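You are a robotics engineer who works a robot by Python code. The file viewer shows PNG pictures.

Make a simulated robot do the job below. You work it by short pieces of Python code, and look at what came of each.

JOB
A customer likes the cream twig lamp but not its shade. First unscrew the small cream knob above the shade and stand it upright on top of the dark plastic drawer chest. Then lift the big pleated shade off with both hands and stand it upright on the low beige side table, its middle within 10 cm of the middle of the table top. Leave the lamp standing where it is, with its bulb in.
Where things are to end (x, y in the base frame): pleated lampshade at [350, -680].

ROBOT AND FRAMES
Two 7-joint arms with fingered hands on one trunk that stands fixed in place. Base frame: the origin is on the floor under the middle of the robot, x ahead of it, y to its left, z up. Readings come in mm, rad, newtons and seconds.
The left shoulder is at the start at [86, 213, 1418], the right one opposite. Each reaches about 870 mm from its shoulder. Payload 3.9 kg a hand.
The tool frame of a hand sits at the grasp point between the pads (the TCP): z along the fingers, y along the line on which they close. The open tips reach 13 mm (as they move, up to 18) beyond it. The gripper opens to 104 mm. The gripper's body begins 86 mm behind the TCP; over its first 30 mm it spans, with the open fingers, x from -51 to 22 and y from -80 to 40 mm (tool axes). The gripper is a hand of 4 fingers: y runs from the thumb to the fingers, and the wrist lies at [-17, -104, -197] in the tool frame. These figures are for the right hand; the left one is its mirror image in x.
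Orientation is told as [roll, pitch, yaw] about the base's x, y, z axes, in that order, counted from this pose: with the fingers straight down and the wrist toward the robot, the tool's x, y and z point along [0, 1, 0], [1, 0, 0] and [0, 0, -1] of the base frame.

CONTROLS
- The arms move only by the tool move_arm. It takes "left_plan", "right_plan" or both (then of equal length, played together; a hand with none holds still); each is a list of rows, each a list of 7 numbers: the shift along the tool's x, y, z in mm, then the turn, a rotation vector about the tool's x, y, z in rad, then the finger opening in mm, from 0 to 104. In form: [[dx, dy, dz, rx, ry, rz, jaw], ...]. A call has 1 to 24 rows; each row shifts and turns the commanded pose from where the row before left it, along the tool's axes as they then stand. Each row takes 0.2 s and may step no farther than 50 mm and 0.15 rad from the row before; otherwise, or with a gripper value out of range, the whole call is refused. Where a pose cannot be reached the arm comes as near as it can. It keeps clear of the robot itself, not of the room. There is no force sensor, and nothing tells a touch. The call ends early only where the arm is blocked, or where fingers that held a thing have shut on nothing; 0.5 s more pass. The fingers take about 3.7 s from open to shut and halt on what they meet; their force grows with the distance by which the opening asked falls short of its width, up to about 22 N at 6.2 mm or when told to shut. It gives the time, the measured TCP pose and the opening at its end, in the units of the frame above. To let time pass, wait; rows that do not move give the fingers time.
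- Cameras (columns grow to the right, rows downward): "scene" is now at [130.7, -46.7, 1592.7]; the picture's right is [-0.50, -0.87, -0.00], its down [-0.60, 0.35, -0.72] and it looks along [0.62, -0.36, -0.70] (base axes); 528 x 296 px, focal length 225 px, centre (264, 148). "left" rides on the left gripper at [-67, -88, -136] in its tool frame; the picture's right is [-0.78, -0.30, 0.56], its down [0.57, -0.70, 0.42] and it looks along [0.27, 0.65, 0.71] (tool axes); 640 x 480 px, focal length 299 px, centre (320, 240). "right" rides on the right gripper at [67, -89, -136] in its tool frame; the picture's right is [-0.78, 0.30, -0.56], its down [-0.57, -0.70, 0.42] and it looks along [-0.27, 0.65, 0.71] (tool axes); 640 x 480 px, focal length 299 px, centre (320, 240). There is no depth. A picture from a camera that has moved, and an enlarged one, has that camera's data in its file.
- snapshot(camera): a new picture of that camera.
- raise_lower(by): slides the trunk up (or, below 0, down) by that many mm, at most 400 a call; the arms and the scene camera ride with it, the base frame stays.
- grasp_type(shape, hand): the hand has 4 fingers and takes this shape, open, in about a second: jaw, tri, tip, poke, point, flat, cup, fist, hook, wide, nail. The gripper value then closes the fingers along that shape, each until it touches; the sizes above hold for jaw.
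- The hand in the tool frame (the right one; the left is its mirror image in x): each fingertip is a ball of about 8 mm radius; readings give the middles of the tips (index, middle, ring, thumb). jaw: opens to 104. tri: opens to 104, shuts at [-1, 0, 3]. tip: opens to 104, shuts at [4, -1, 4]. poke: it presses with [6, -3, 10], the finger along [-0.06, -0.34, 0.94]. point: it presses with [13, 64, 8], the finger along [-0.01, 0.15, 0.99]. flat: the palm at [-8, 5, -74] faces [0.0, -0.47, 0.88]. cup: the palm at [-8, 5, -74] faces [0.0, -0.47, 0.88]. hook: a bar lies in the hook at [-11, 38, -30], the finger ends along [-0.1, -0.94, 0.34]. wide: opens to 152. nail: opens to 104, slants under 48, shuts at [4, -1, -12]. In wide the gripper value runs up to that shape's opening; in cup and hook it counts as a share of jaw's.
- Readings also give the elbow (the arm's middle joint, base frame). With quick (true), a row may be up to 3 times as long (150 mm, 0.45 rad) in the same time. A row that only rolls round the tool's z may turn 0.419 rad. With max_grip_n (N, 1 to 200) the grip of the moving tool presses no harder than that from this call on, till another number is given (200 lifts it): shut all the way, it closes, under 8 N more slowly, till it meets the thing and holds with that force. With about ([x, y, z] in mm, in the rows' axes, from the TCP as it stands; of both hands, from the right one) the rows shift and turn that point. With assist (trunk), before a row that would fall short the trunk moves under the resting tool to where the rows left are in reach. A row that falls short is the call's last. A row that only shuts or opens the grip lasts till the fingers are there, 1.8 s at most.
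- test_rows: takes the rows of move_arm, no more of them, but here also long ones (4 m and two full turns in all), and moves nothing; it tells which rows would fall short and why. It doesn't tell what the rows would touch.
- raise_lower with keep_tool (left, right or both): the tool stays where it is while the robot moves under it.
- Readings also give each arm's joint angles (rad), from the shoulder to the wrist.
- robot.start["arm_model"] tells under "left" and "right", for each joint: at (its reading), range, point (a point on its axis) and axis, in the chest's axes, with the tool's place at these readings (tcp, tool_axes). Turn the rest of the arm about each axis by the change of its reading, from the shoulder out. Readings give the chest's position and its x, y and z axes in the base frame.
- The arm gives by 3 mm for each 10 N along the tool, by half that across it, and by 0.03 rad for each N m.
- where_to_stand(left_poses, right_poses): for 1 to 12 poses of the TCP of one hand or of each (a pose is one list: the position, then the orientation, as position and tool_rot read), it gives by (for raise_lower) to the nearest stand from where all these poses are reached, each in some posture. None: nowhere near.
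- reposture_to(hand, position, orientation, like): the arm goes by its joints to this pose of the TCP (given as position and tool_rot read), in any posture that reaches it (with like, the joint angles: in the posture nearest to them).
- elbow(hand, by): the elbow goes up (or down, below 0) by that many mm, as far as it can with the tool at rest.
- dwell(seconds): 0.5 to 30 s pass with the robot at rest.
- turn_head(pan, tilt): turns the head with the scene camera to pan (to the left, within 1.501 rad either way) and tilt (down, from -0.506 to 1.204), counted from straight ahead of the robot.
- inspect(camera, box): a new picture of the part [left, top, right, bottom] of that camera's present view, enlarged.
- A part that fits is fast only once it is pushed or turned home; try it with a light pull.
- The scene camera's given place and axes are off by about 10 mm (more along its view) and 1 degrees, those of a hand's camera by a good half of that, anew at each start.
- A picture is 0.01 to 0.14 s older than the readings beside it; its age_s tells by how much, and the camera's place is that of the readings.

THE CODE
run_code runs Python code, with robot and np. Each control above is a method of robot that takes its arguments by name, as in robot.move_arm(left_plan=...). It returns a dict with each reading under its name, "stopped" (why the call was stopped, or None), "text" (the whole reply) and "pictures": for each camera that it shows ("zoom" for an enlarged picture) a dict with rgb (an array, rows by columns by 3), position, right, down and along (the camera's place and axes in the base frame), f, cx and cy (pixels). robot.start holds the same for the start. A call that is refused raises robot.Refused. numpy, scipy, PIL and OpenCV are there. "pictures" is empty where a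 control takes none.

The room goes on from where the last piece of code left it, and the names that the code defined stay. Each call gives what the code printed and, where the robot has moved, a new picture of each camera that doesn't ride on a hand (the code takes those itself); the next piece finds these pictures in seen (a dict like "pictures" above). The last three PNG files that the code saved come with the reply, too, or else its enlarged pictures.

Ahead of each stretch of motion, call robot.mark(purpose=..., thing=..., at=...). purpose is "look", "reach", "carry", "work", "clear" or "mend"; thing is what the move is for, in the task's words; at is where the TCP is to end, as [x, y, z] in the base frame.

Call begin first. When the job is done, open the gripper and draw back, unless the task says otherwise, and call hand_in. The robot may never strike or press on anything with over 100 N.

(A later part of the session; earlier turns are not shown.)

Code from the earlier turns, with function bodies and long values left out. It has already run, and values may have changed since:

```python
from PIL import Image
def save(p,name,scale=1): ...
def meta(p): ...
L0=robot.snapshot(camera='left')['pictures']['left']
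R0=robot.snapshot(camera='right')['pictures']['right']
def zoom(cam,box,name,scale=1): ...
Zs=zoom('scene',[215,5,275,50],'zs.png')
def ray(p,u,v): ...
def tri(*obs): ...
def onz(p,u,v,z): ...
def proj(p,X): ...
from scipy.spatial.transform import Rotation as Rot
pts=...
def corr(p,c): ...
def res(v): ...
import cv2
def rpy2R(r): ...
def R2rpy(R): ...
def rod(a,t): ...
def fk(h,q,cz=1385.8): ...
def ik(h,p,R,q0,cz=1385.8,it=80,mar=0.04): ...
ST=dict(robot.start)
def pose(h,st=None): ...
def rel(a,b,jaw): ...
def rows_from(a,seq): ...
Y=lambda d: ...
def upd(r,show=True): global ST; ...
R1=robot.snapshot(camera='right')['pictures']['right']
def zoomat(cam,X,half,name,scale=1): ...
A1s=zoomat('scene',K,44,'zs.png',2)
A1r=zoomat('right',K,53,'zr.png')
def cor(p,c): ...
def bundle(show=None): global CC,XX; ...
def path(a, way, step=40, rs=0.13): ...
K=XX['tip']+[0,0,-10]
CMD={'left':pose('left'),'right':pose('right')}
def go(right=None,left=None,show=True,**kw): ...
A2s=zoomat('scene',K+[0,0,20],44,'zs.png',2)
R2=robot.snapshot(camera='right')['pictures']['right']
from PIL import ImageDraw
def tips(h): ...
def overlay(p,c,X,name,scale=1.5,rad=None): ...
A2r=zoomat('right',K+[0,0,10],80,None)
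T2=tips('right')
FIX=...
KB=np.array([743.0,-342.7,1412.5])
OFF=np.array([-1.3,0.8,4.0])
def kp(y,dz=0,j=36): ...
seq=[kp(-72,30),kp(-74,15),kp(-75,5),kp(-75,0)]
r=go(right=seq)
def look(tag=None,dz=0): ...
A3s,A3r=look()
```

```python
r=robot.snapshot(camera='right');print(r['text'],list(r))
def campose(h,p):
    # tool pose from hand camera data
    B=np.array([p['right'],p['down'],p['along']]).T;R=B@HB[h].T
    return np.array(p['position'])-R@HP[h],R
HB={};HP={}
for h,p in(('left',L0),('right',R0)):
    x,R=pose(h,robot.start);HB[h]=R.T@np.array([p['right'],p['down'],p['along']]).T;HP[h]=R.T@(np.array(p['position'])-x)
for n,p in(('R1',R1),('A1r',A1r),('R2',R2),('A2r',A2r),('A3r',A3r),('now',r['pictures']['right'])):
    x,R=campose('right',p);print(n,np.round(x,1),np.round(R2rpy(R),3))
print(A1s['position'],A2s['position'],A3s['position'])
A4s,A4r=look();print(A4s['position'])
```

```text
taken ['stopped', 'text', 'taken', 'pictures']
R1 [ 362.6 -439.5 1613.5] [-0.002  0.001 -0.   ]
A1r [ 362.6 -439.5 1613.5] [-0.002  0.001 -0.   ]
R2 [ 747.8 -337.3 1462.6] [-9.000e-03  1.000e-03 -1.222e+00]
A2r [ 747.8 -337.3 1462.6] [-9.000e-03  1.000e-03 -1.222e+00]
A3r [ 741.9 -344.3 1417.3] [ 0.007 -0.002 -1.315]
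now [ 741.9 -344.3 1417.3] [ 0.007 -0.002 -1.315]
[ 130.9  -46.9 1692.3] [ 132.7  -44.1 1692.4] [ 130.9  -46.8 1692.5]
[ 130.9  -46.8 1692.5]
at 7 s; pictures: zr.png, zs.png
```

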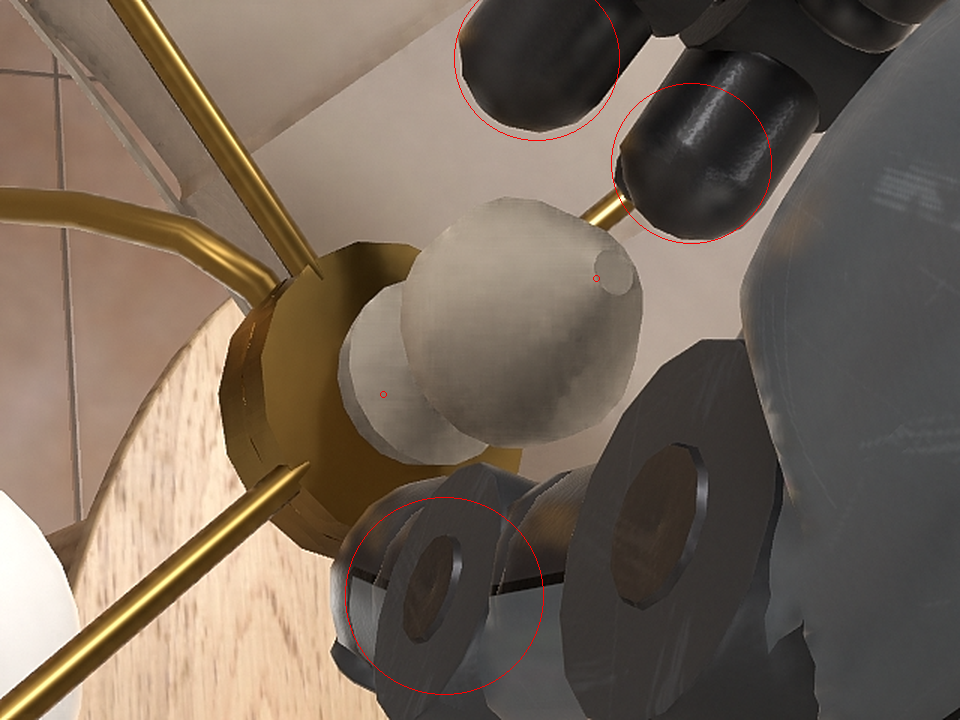

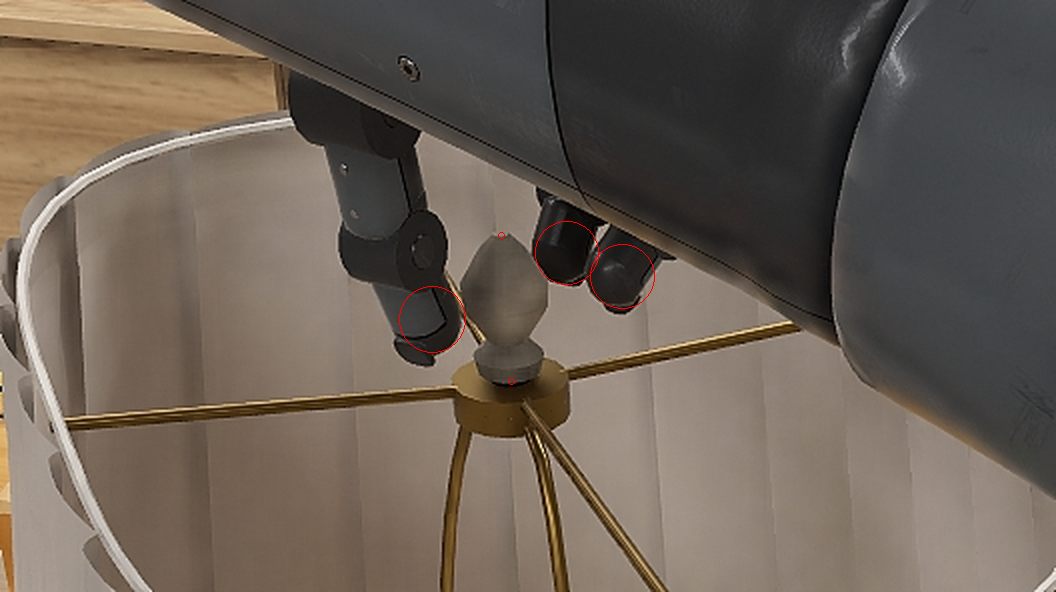

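```python
CMD['right']=(np.array([741.8,-344.8,1416.6]),Rot.from_rotvec([0.002,-0.009,-0.005]).as_matrix()@CMD['right'][1])
KB=np.array([742.2,-343.0,1412.5])
r=go(right=[kp(-75,0,28),kp(-75,0,12)]);print(r['text'])
A5s,A5r=look()
```

```text
{'stopped': None, 't': 9.4, 'left_position': [438.2, -41.3, 1713.5], 'left_tool_rot': [0.0, 0.001, 0.0], 'left_grip_width': 103.7, 'right_position': [744.1, -341.5, 1417.0], 'right_tool_rot': [0.002, 0.004, -1.305], 'right_grip_width': 15.4, 'chest position': [1.6, -1.3, 1486.6]}
right err [0.9 0.4 0.5] [ 0.004 -0.001  0.004]
t: 9.4
left_position: [438.2, -41.3, 1713.5]
left_tool_rot: [0.0, 0.001, 0.0]
left_grip_width: 103.7
left_shape: jaw
left_fingertips: [[-12.2, 58.9, 3.1], [12.1, 60.6, 4.1], [34.8, 60.0, -0.1], [0.2, -59.5, 1.3]]
left_joint angles: [2.22, 0.78, -0.969, 1.628, 1.695, -1.944, 1.382]
left_elbow: [289.5, 267.6, 1719.9]
right_position: [744.1, -341.5, 1417.0]
right_tool_rot: [0.002, 0.004, -1.305]
right_grip_width: 15.4
right_shape: tri
right_fingertips: [[8.3, 15.2, 4.3], [-11.5, 14.9, 3.1], [-29.8, -5.4, -64.1], [0.2, -14.5, 1.4]]
right_joint angles: [1.491, 0.726, -1.098, 0.859, 0.85, -1.794, 1.604]
right_elbow: [363.0, -312.5, 1526.0]
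right joints allow a turn about the tool's z of: [0.175, -2.094]
trunk travel left (down, up): [-940.0, 0.0]
chest position: [1.6, -1.3, 1486.6]
chest axes: [[1.0, 0.0, -0.0007], [0.0, 1.0, 0.0004], [0.0007, -0.0004, 1.0]]
head pan, tilt: [-0.524, 0.768]
at 9 s; pictures: scene, zr.png, zs.png
```

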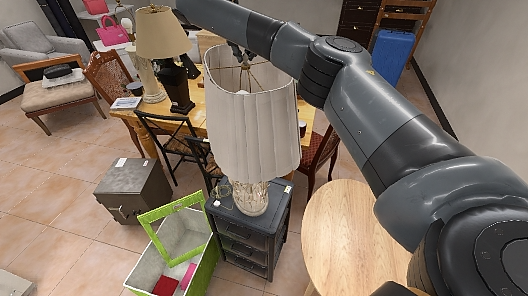

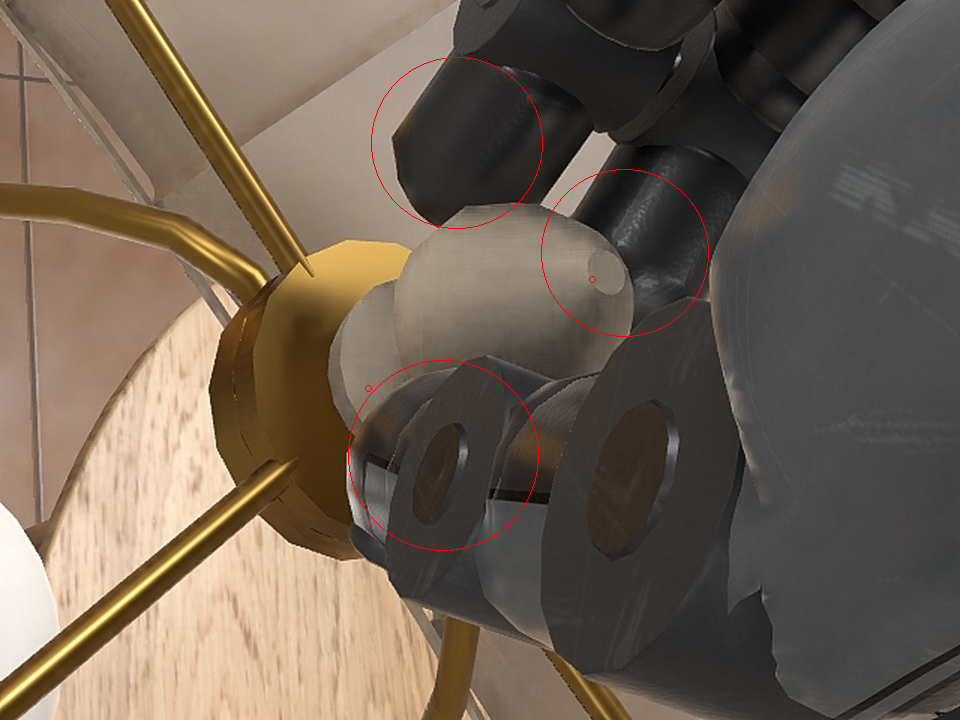

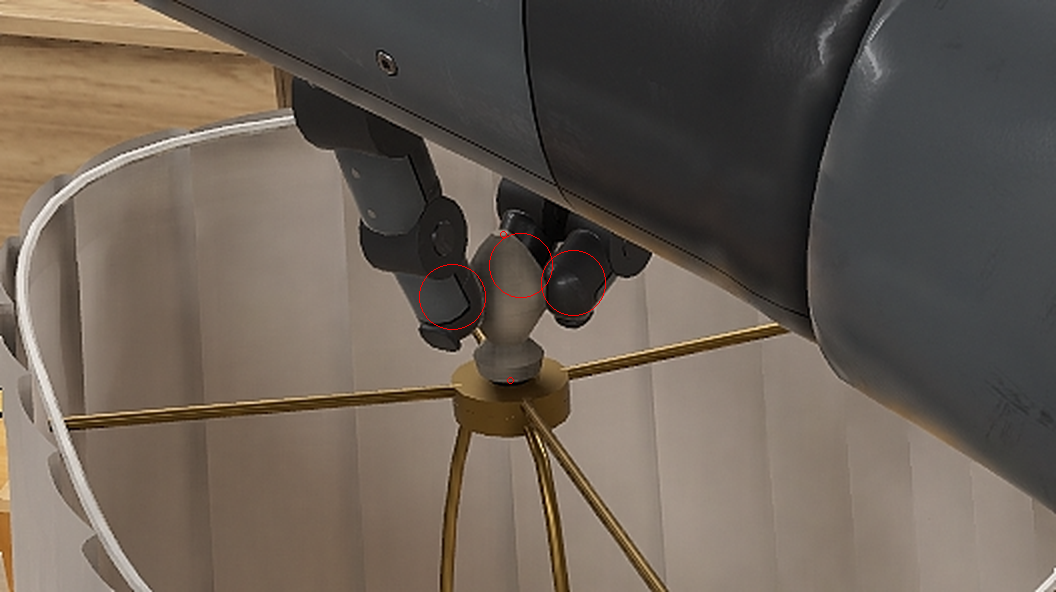

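```python
robot.mark(purpose='work',thing='small cream knob',at=kp(35)[0].tolist())
r=go(right=[kp(y,0,8) for y in(-72,-65,-55,-45)]);print(r['right_fingertips'])
A6s,A6r=look()
```

```text
{'stopped': None, 't': 11.5, 'left_position': [438.3, -42.8, 1712.5], 'left_tool_rot': [0.0, 0.001, 0.0], 'left_grip_width': 103.7, 'right_position': [742.2, -341.7, 1417.1], 'right_tool_rot': [0.002, 0.001, -0.786], 'right_grip_width': 12.6, 'chest position': [2.4, -1.3, 1487.3]}
right err [-0.4 -0.2  0.6] [ 0.002 -0.001 -0.001]
[[8.3, 15.2, 4.3], [-11.0, 14.3, 3.6], [-29.8, -5.4, -64.1], [1.1, -14.3, 3.5]]
at 11 s; pictures: scene, zr.png, zs.png
```

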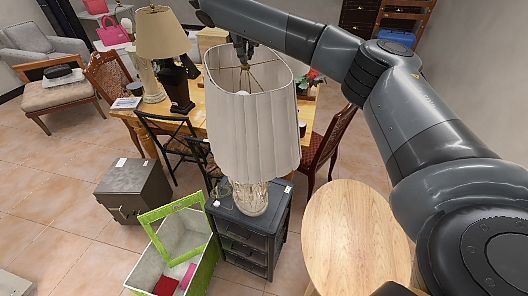

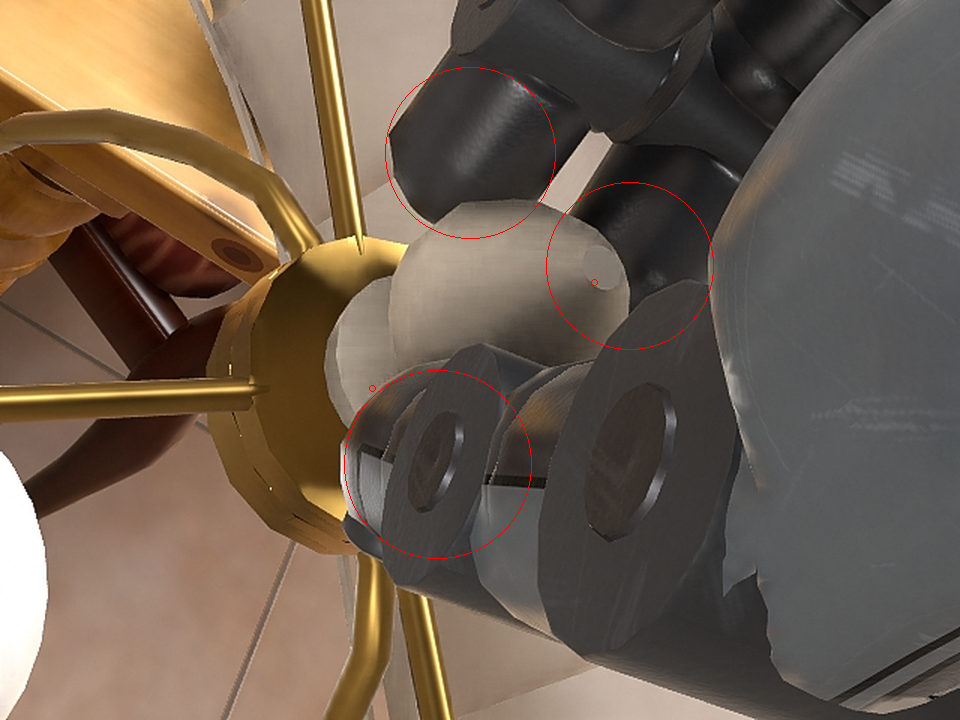

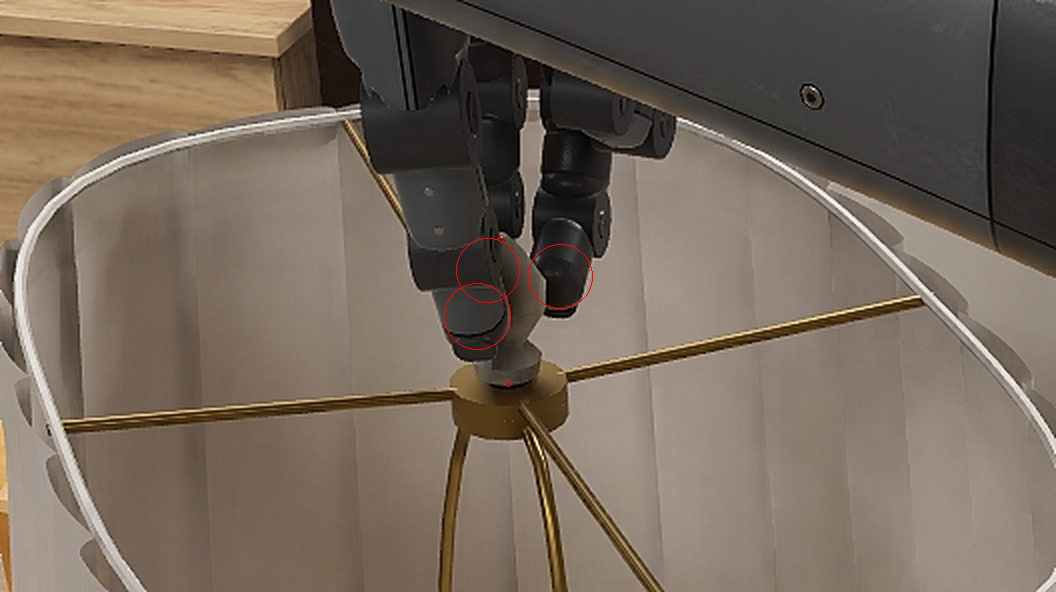

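```python
ys=[-38,-26,-13,0,13,25,32,35]
r=go(right=[kp(y,0.8*(y+45)/80,8) for y in ys]);print(r['right_fingertips'],r.get("right joints allow a turn about the tool's z of"))
A7s,A7r=look()
A7l=zoomat('left',KB,53,'zl.png',1.5)
```

```text
{'stopped': None, 't': 13.4, 'left_position': [438.0, -42.9, 1712.6], 'left_tool_rot': [0.001, 0.001, 0.0], 'left_grip_width': 103.7, 'right_position': [740.8, -342.8, 1416.8], 'right_tool_rot': [0.006, -0.002, 0.613], 'right_grip_width': 12.5, 'chest position': [0.7, -0.8, 1485.7]}
right err [ 0.  -0.4 -0.5] [0.006 0.002 0.002]
[[8.3, 15.2, 4.3], [-11.6, 14.8, 3.6], [-29.8, -5.4, -64.1], [0.1, -15.7, 2.3]] [2.094, -0.175]
at 13 s; pictures: scene, zr.png, zs.png, zl.png
```

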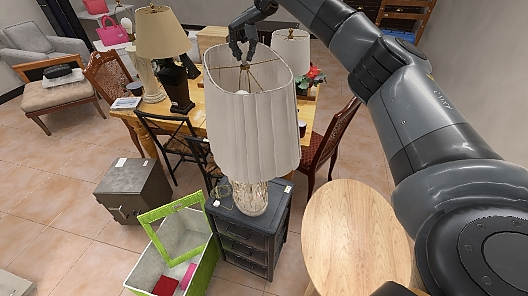

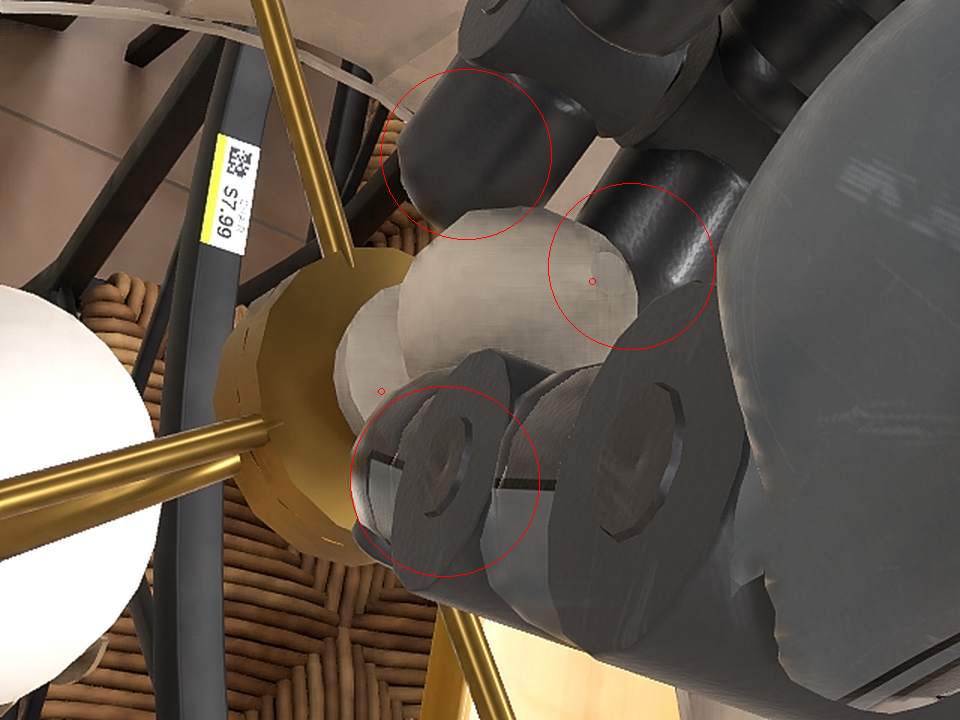

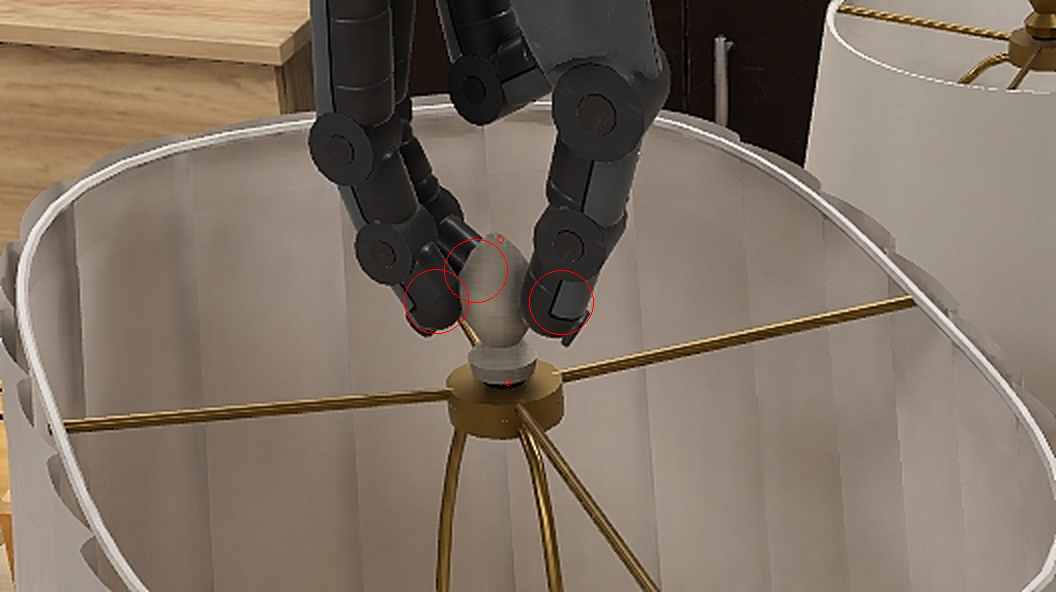

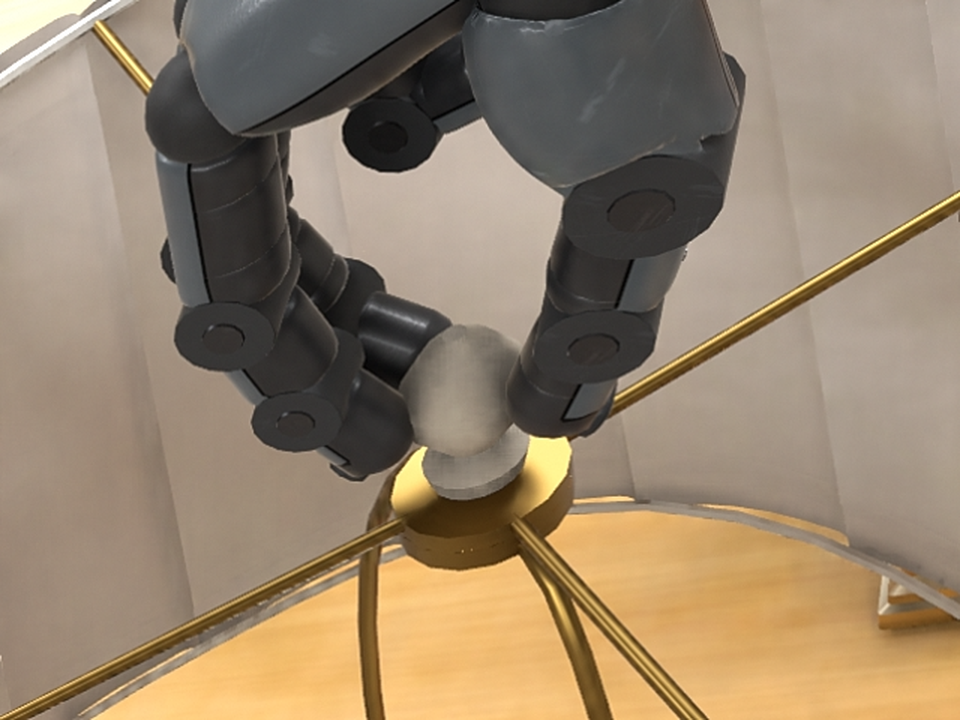

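```python
def stroke(z0,pull=2.0):
    r=go(right=[kp(35,z0,32),kp(35,z0,32)]+[kp(y,z0,32) for y in(30,18,2,-16,-34,-51,-65,-73,-75)]+[kp(-75,z0,8)],show=False)
    print(r['stopped'],r['t'],r['right_grip_width'],r['right_fingertips'])
    if r['stopped'] or not 10<r['right_grip_width']<21: return r
    ys=[-71,-62,-50,-37,-24,-11,2,15,26,33,35]
    r=go(right=[kp(y,z0+pull*(y+75)/110,8) for y in ys],show=False)
    print(r['stopped'],r['t'],r['right_grip_width'],r['right_fingertips'])
    return r
# open first with a row that only opens
r=go(right=[(*CMD['right'],32)],show=False);print(r['right_grip_width'],r['t'])
def stroke(z0,pull=2.0,opened=False):
    r=go(right=([] if opened else [(*CMD['right'],32)])+[kp(y,z0,32) for y in(30,18,4,-10,-24,-38,-52,-65,-73,-75)]+[kp(-75,z0,8)],show=False)
    print(r['stopped'],r['t'],r['right_grip_width'],r['right_fingertips'])
    if r['stopped'] or not 10<r['right_grip_width']<21: return r
    ys=[-71,-62,-50,-37,-24,-11,2,15,26,33,35]
    r=go(right=[kp(y,z0+pull*(y+75)/110,8) for y in ys],show=False)
    print(r['stopped'],r['t'],r['right_grip_width'],r['right_fingertips'])
    return r
KB=np.array([742.6,-343.4,1412.5])
r=stroke(0.0,2.2,True)
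A8s,A8r=look()
A8l=zoomat('left',KB,53,'zl.png',1.5)
```

```text
right err [-0.1 -1.   1.9] [ 0.004  0.005 -0.003]
30.6 15.7
right err [-0.4  2.8 -0.2] [ 0.     0.002 -0.   ]
None 19.3 14.8 [[8.4, 15.7, 5.0], [-11.0, 15.5, 3.2], [-29.4, -6.7, -61.4], [-0.6, -14.5, 1.9]]
right err [-1.  -1.1 -0.9] [-0.001 -0.001  0.006]
None 21.9 14.8 [[8.4, 15.7, 5.0], [-11.0, 15.5, 3.2], [-29.3, -5.4, -64.4], [-0.6, -14.5, 1.9]]
at 22 s; pictures: scene, zr.png, zs.png, zl.png
```

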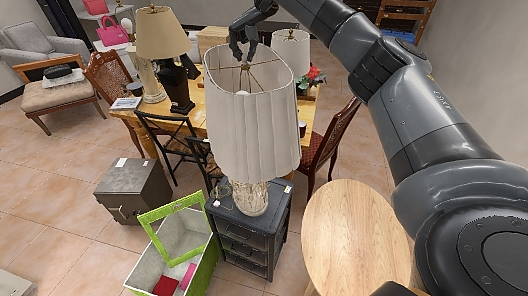

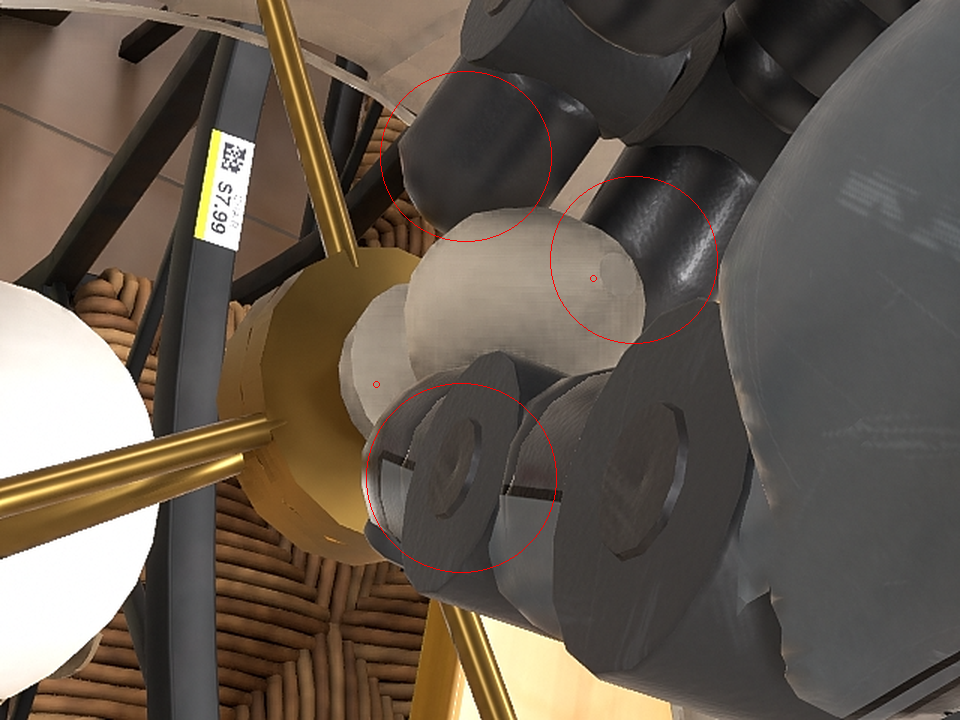

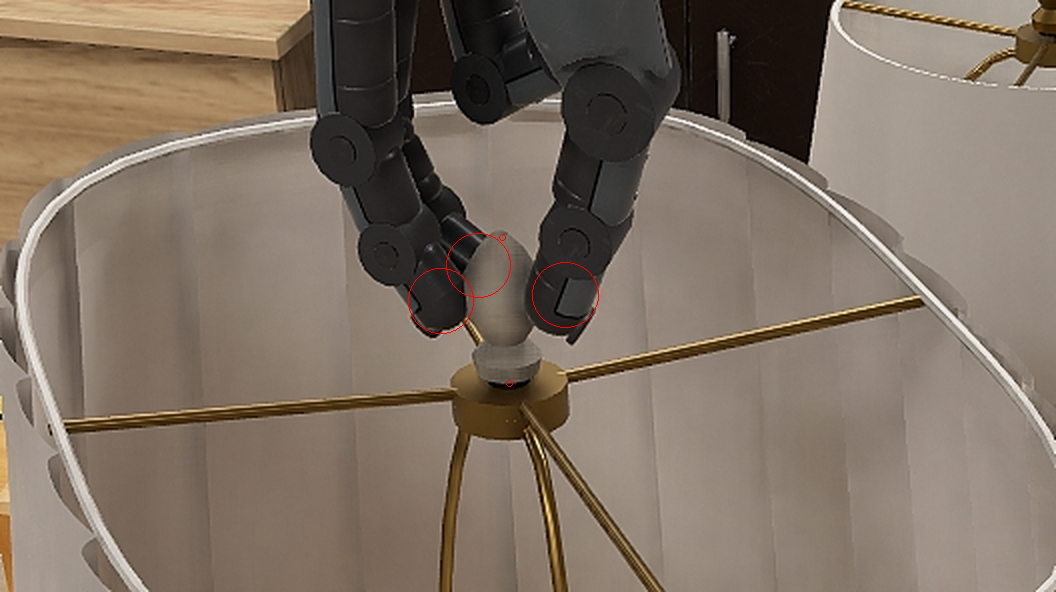

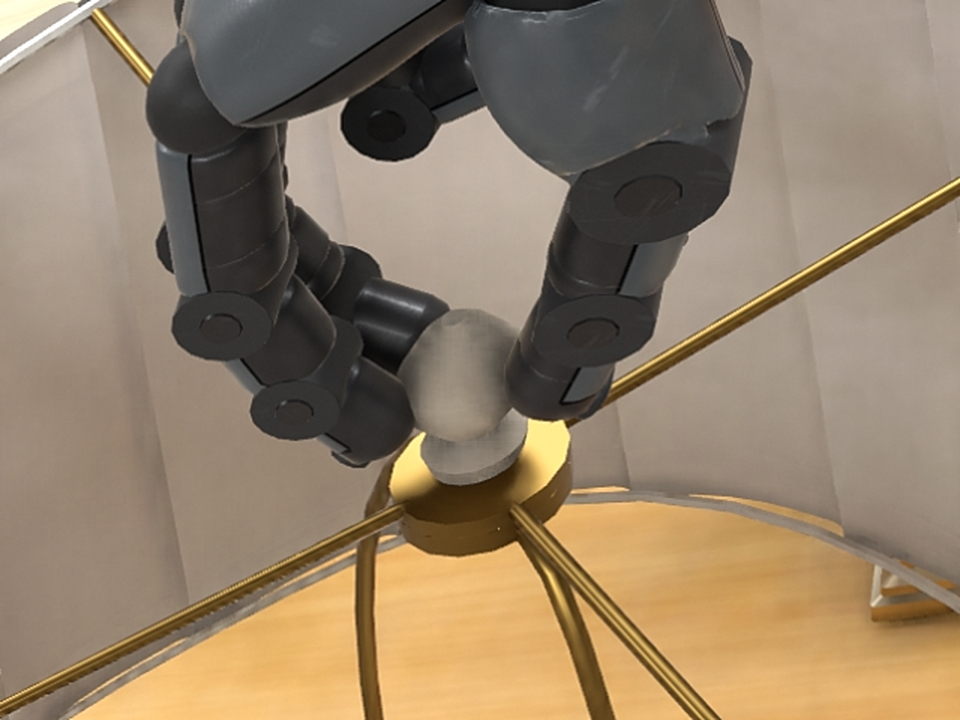

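```python
def strip(ps,name='gap.png'):
    ims=[]
    for p in ps:
        u,w=proj(cor(p,CC['s']),XX['hub']);u=int(u);w=int(w)
        ims.append(cv2.resize(np.asarray(p['rgb']).astype(np.uint8)[w-95:w+35,u-35:u+35],None,fx=5,fy=5,interpolation=cv2.INTER_CUBIC))
    Image.fromarray(np.hstack(ims)).save(name)
def gap(p,ref=None):
    ref=ref or A4s
    g=lambda q:cv2.resize(np.asarray(q['rgb']).astype(np.uint8),None,fx=6,fy=6,interpolation=cv2.INTER_CUBIC)
    a=g(ref);b=g(p);out=[]
    for (x0,y0,x1,y1) in((232,168,277,189),(222,200,290,222)):
        t=a[y0*6:y1*6,x0*6:x1*6];s=b[(y0-30)*6:(y1+12)*6,(x0-12)*6:(x1+12)*6]
        m=cv2.matchTemplate(s,t,cv2.TM_CCOEFF_NORMED);_,mx,_,loc=cv2.minMaxLoc(m);out.append((loc[0]/6-12,loc[1]/6-30,mx))
    return round((out[1][1]-out[0][1])/2.0,2),np.round(out,2).tolist()
strip([A4s,A7s,A8s]);print(gap(A7s),gap(A8s))
```

```text
(0.0, [[-3.0, 0.83, 0.82], [-3.0, 0.83, 0.97]]) (0.42, [[-1.0, 0.33, 0.85], [-0.67, 1.17, 0.97]])
at 22 s; pictures: gap.png
```

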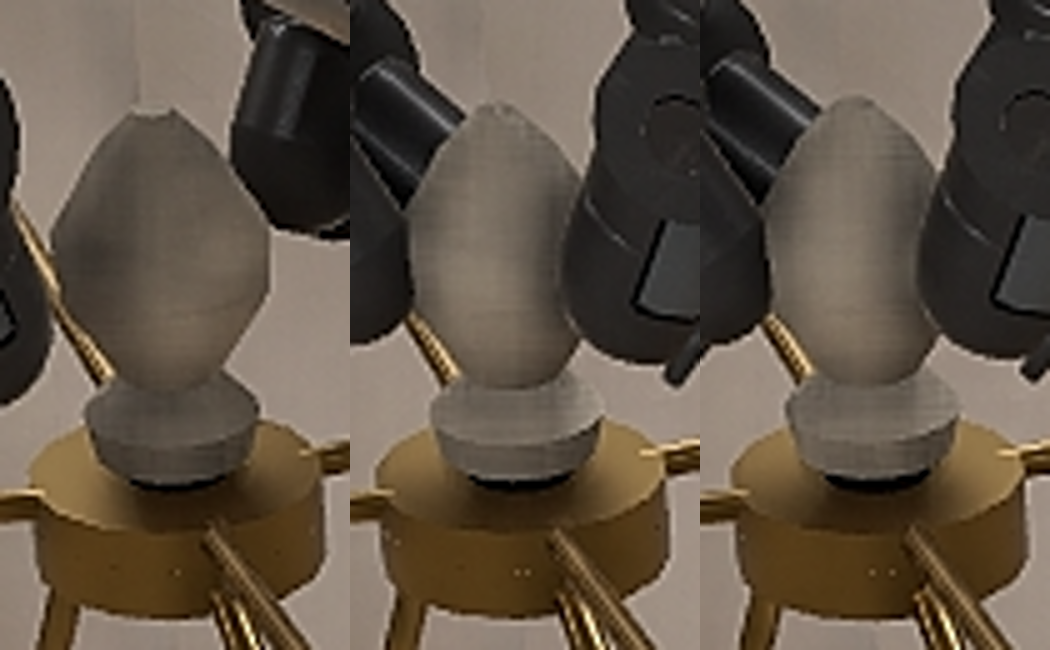

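```python
G=[0.45];PS=[A4s,A8s];nst=2
for k in range(2):
    r=stroke(G[-1],2.5);nst+=1
    s,q=look();PS.append(s);g=gap(s);print(nst,g);G.append(g[0])
    if r['stopped'] or G[-1]-G[-2]>1.0 or min(g[1][0][2],g[1][1][2])<0.7:break
strip(PS[-4:])
```

```text
right err [-0.5  0.7  1. ] [0.002 0.001 0.003]
None 27.2 13.4 [[8.4, 15.7, 5.0], [-10.2, 13.6, 3.4], [-29.9, -6.2, -63.8], [0.4, -15.1, 1.2]]
right err [ 1.  -0.9 -1.9] [0.008 0.001 0.003]
None 29.7 13.4 [[8.4, 15.7, 5.0], [-10.2, 13.6, 3.4], [-29.5, -4.0, -64.6], [0.4, -15.1, 1.2]]
3 (0.67, [[-4.17, 2.83, 0.82], [-3.67, 4.17, 0.97]])
right err [-0.4  0.4 -0.5] [0.003 0.004 0.004]
None 34.9 16.8 [[8.1, 16.4, 3.8], [-10.2, 13.6, 3.4], [-29.6, -6.1, -64.1], [0.4, -15.1, 1.2]]
right err [ 0.4 -0.5 -1.2] [ 0.005  0.003 -0.001]
None 37.5 15.4 [[7.7, 14.8, 3.3], [-10.2, 13.6, 3.4], [-30.0, -3.8, -63.3], [-1.0, -13.7, 1.7]]
4 (0.83, [[-3.83, 0.17, 0.83], [-3.0, 1.83, 0.97]])
at 37 s; pictures: scene, zr.png, zs.png, gap.png
```

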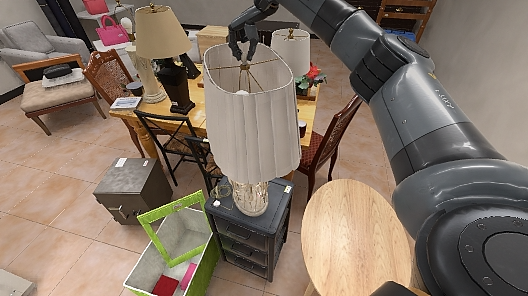

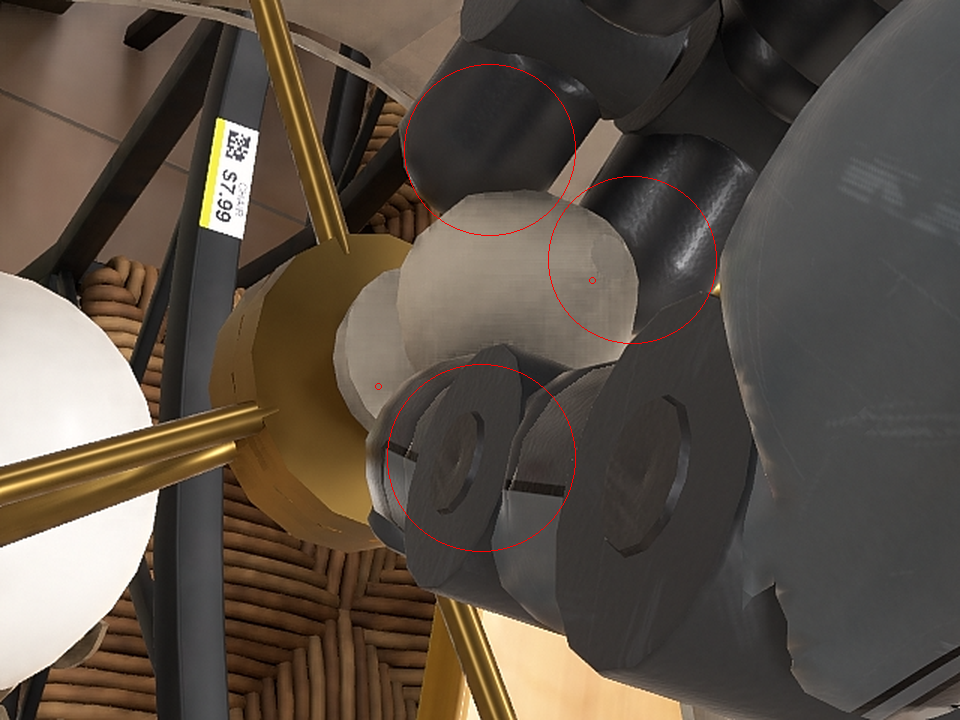

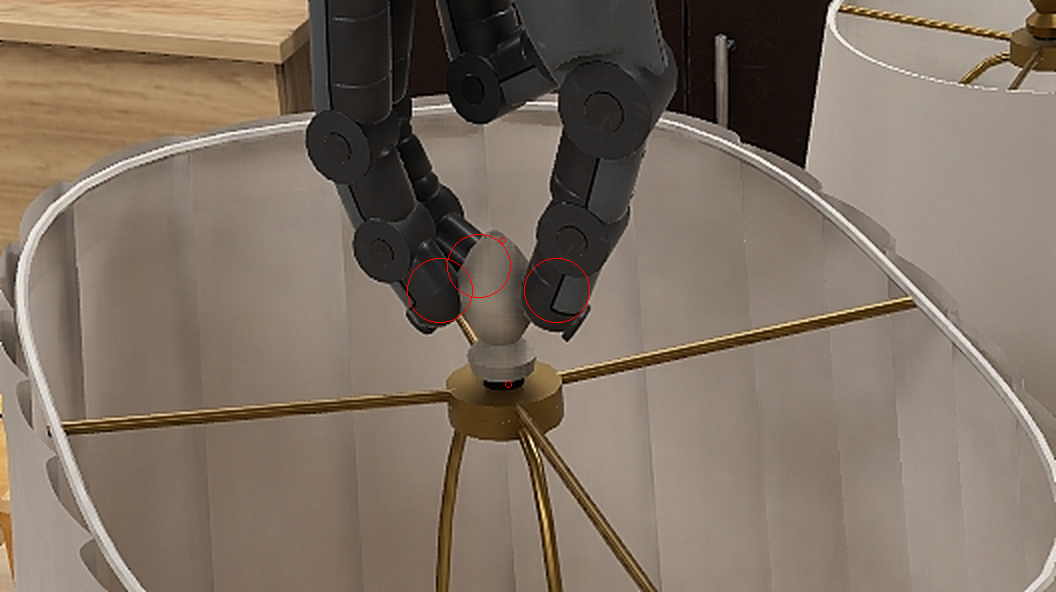

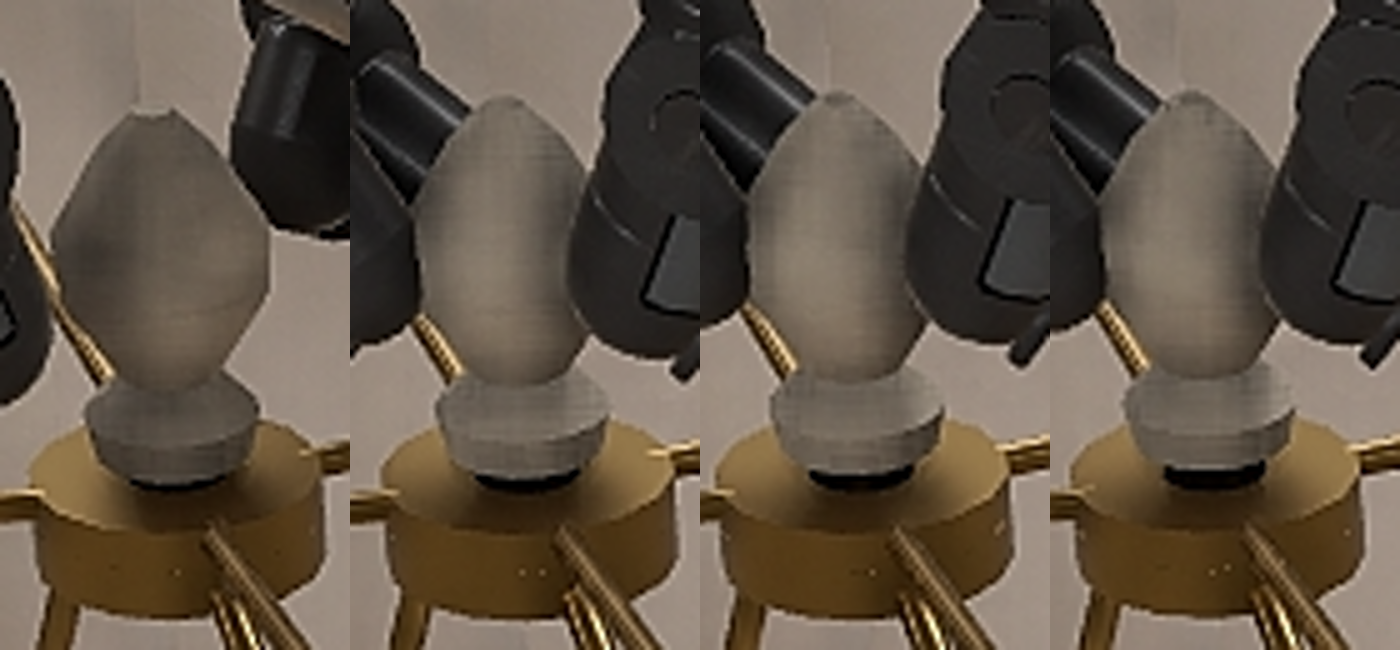

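```python
for k in range(3):
    r=stroke(G[-1]+0.2,2.5);nst+=1
    s,q=look();PS.append(s);g=gap(s);print(nst,g);G.append(g[0])
    if r['stopped'] or G[-1]-G[-2]>0.8 or min(g[1][0][2],g[1][1][2])<0.7 or abs(g[1][0][0]-g[1][1][0])>1.6:break
strip(PS[-4:])
```

```text
right err [-2.4  2.1  2.3] [-0.001  0.001 -0.   ]
None 42.1 18.6 [[8.0, 18.1, 3.9], [-10.8, 16.0, 0.8], [-30.9, -7.0, -59.5], [0.6, -12.9, 1.5]]
right err [-1.4  4.4  2.6] [ 0.001 -0.002  0.008]
None 44.8 13.9 [[8.0, 15.6, 3.8], [-10.8, 12.9, 3.3], [-29.5, -3.6, -64.0], [1.2, -9.1, 1.7]]
5 (-2.25, [[-12.0, 6.67, 0.41], [-3.5, 2.17, 0.96]])
at 45 s; pictures: scene, zr.png, zs.png, gap.png
```

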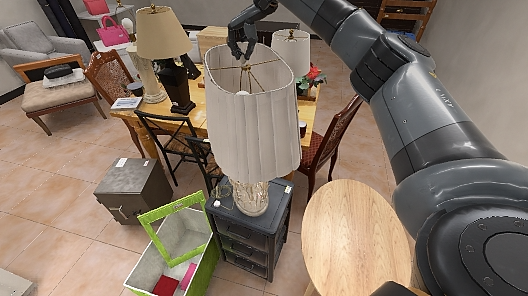

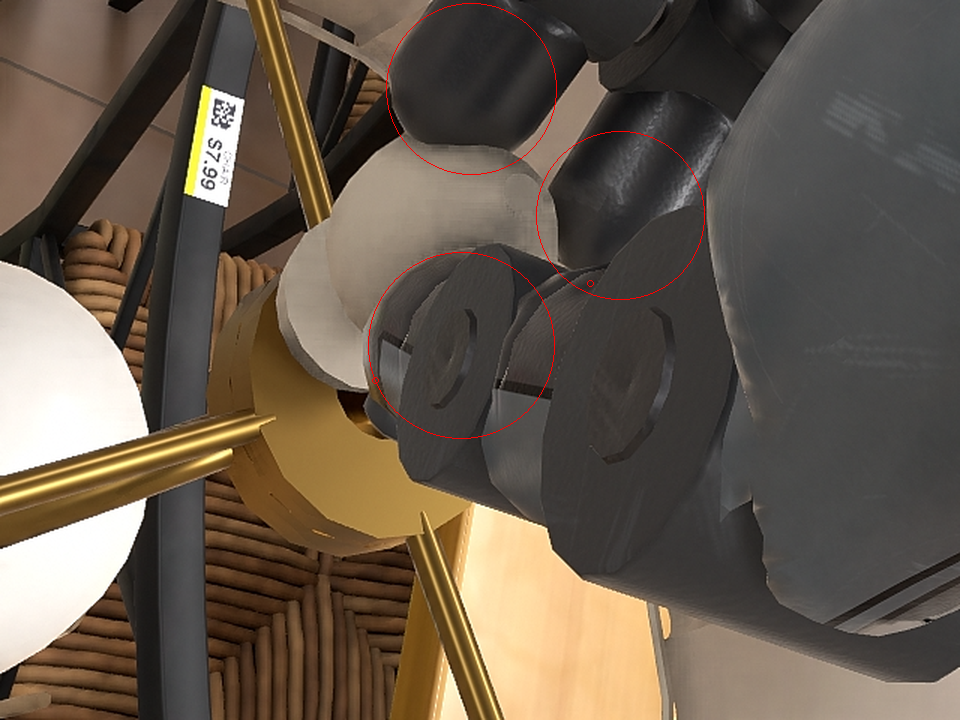

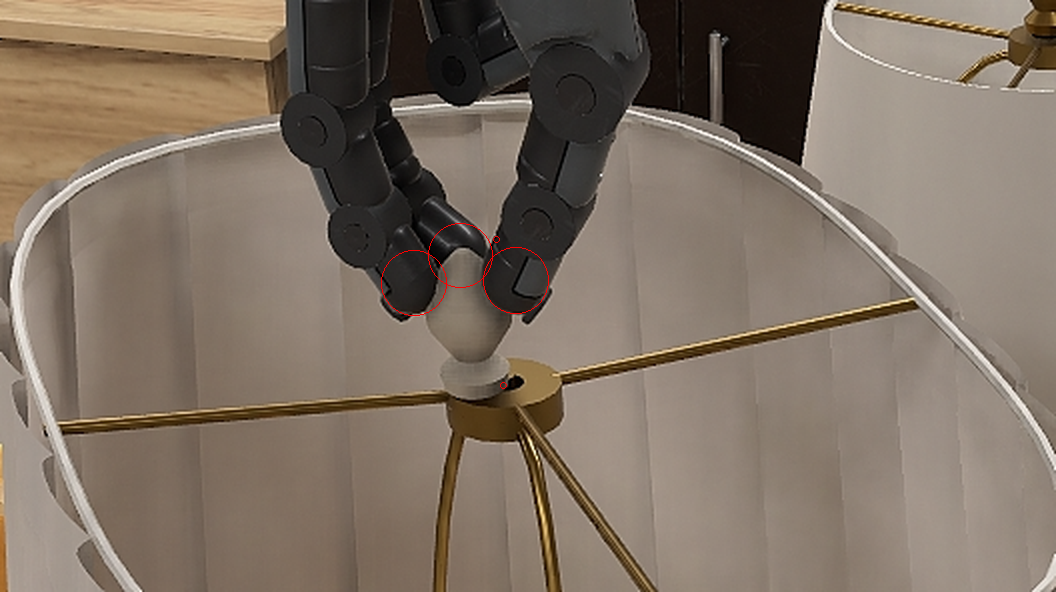

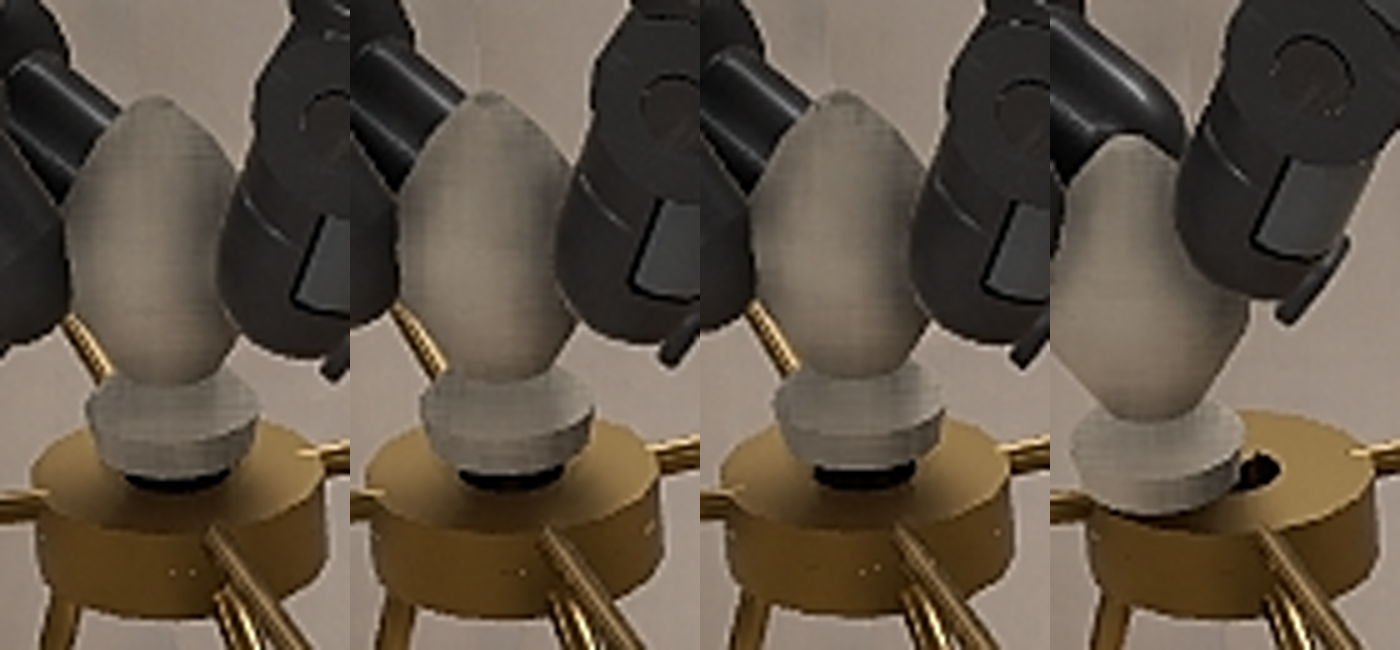

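```python
print(r['text'])
B9s,B9r=s,q
B9l=zoomat('left',KB,53,'zl.png',1.5)
def crop(p,u,w,h,name,f=6):
    a=np.asarray(p['rgb']).astype(np.uint8)[w-h:w+h,u-h:u+h];Image.fromarray(cv2.resize(a,None,fx=f,fy=f,interpolation=cv2.INTER_CUBIC)).save(name)
crop(B9s,240,160,70,'zs.png',6)
B9r=zoomat('right',KB+[0,8,-5],53,'zr.png',1.5)
print(campose('right',B9r)[0],CMD['right'][0])
```

```text
t: 44.8
left_position: [435.4, -41.3, 1714.1]
left_tool_rot: [0.0, -0.001, 0.0]
left_grip_width: 103.7
left_shape: jaw
left_fingertips: [[-12.2, 58.9, 3.1], [12.1, 60.6, 4.1], [34.8, 60.0, -0.1], [0.2, -59.5, 1.3]]
left_joint angles: [2.217, 0.78, -0.967, 1.634, 1.693, -1.944, 1.384]
left_elbow: [290.4, 266.8, 1720.9]
right_position: [739.8, -338.4, 1422.6]
right_tool_rot: [0.0, -0.002, 0.619]
right_grip_width: 13.9
right_shape: tri
right_fingertips: [[8.0, 15.6, 3.8], [-10.8, 12.9, 3.3], [-29.5, -3.6, -64.0], [1.2, -9.1, 1.7]]
right_joint angles: [1.361, 1.005, -0.817, 0.949, 1.63, -1.316, -0.414]
right_elbow: [325.3, -391.2, 1526.3]
right joints allow a turn about the tool's z of: [2.094, -0.175]
trunk travel left (down, up): [-940.0, 0.0]
chest position: [1.2, -0.6, 1487.7]
chest axes: [[1.0, 0.001, 0.0], [-0.001, 1.0, 0.0], [0.0, 0.0, 1.0]]
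head pan, tilt: [-0.524, 0.768]
[ 738.9301452  -338.11909072 1422.19805911] [ 741.199029   -342.79396349 1420.03      ]
at 45 s; pictures: zl.png, zs.png, zr.png
```

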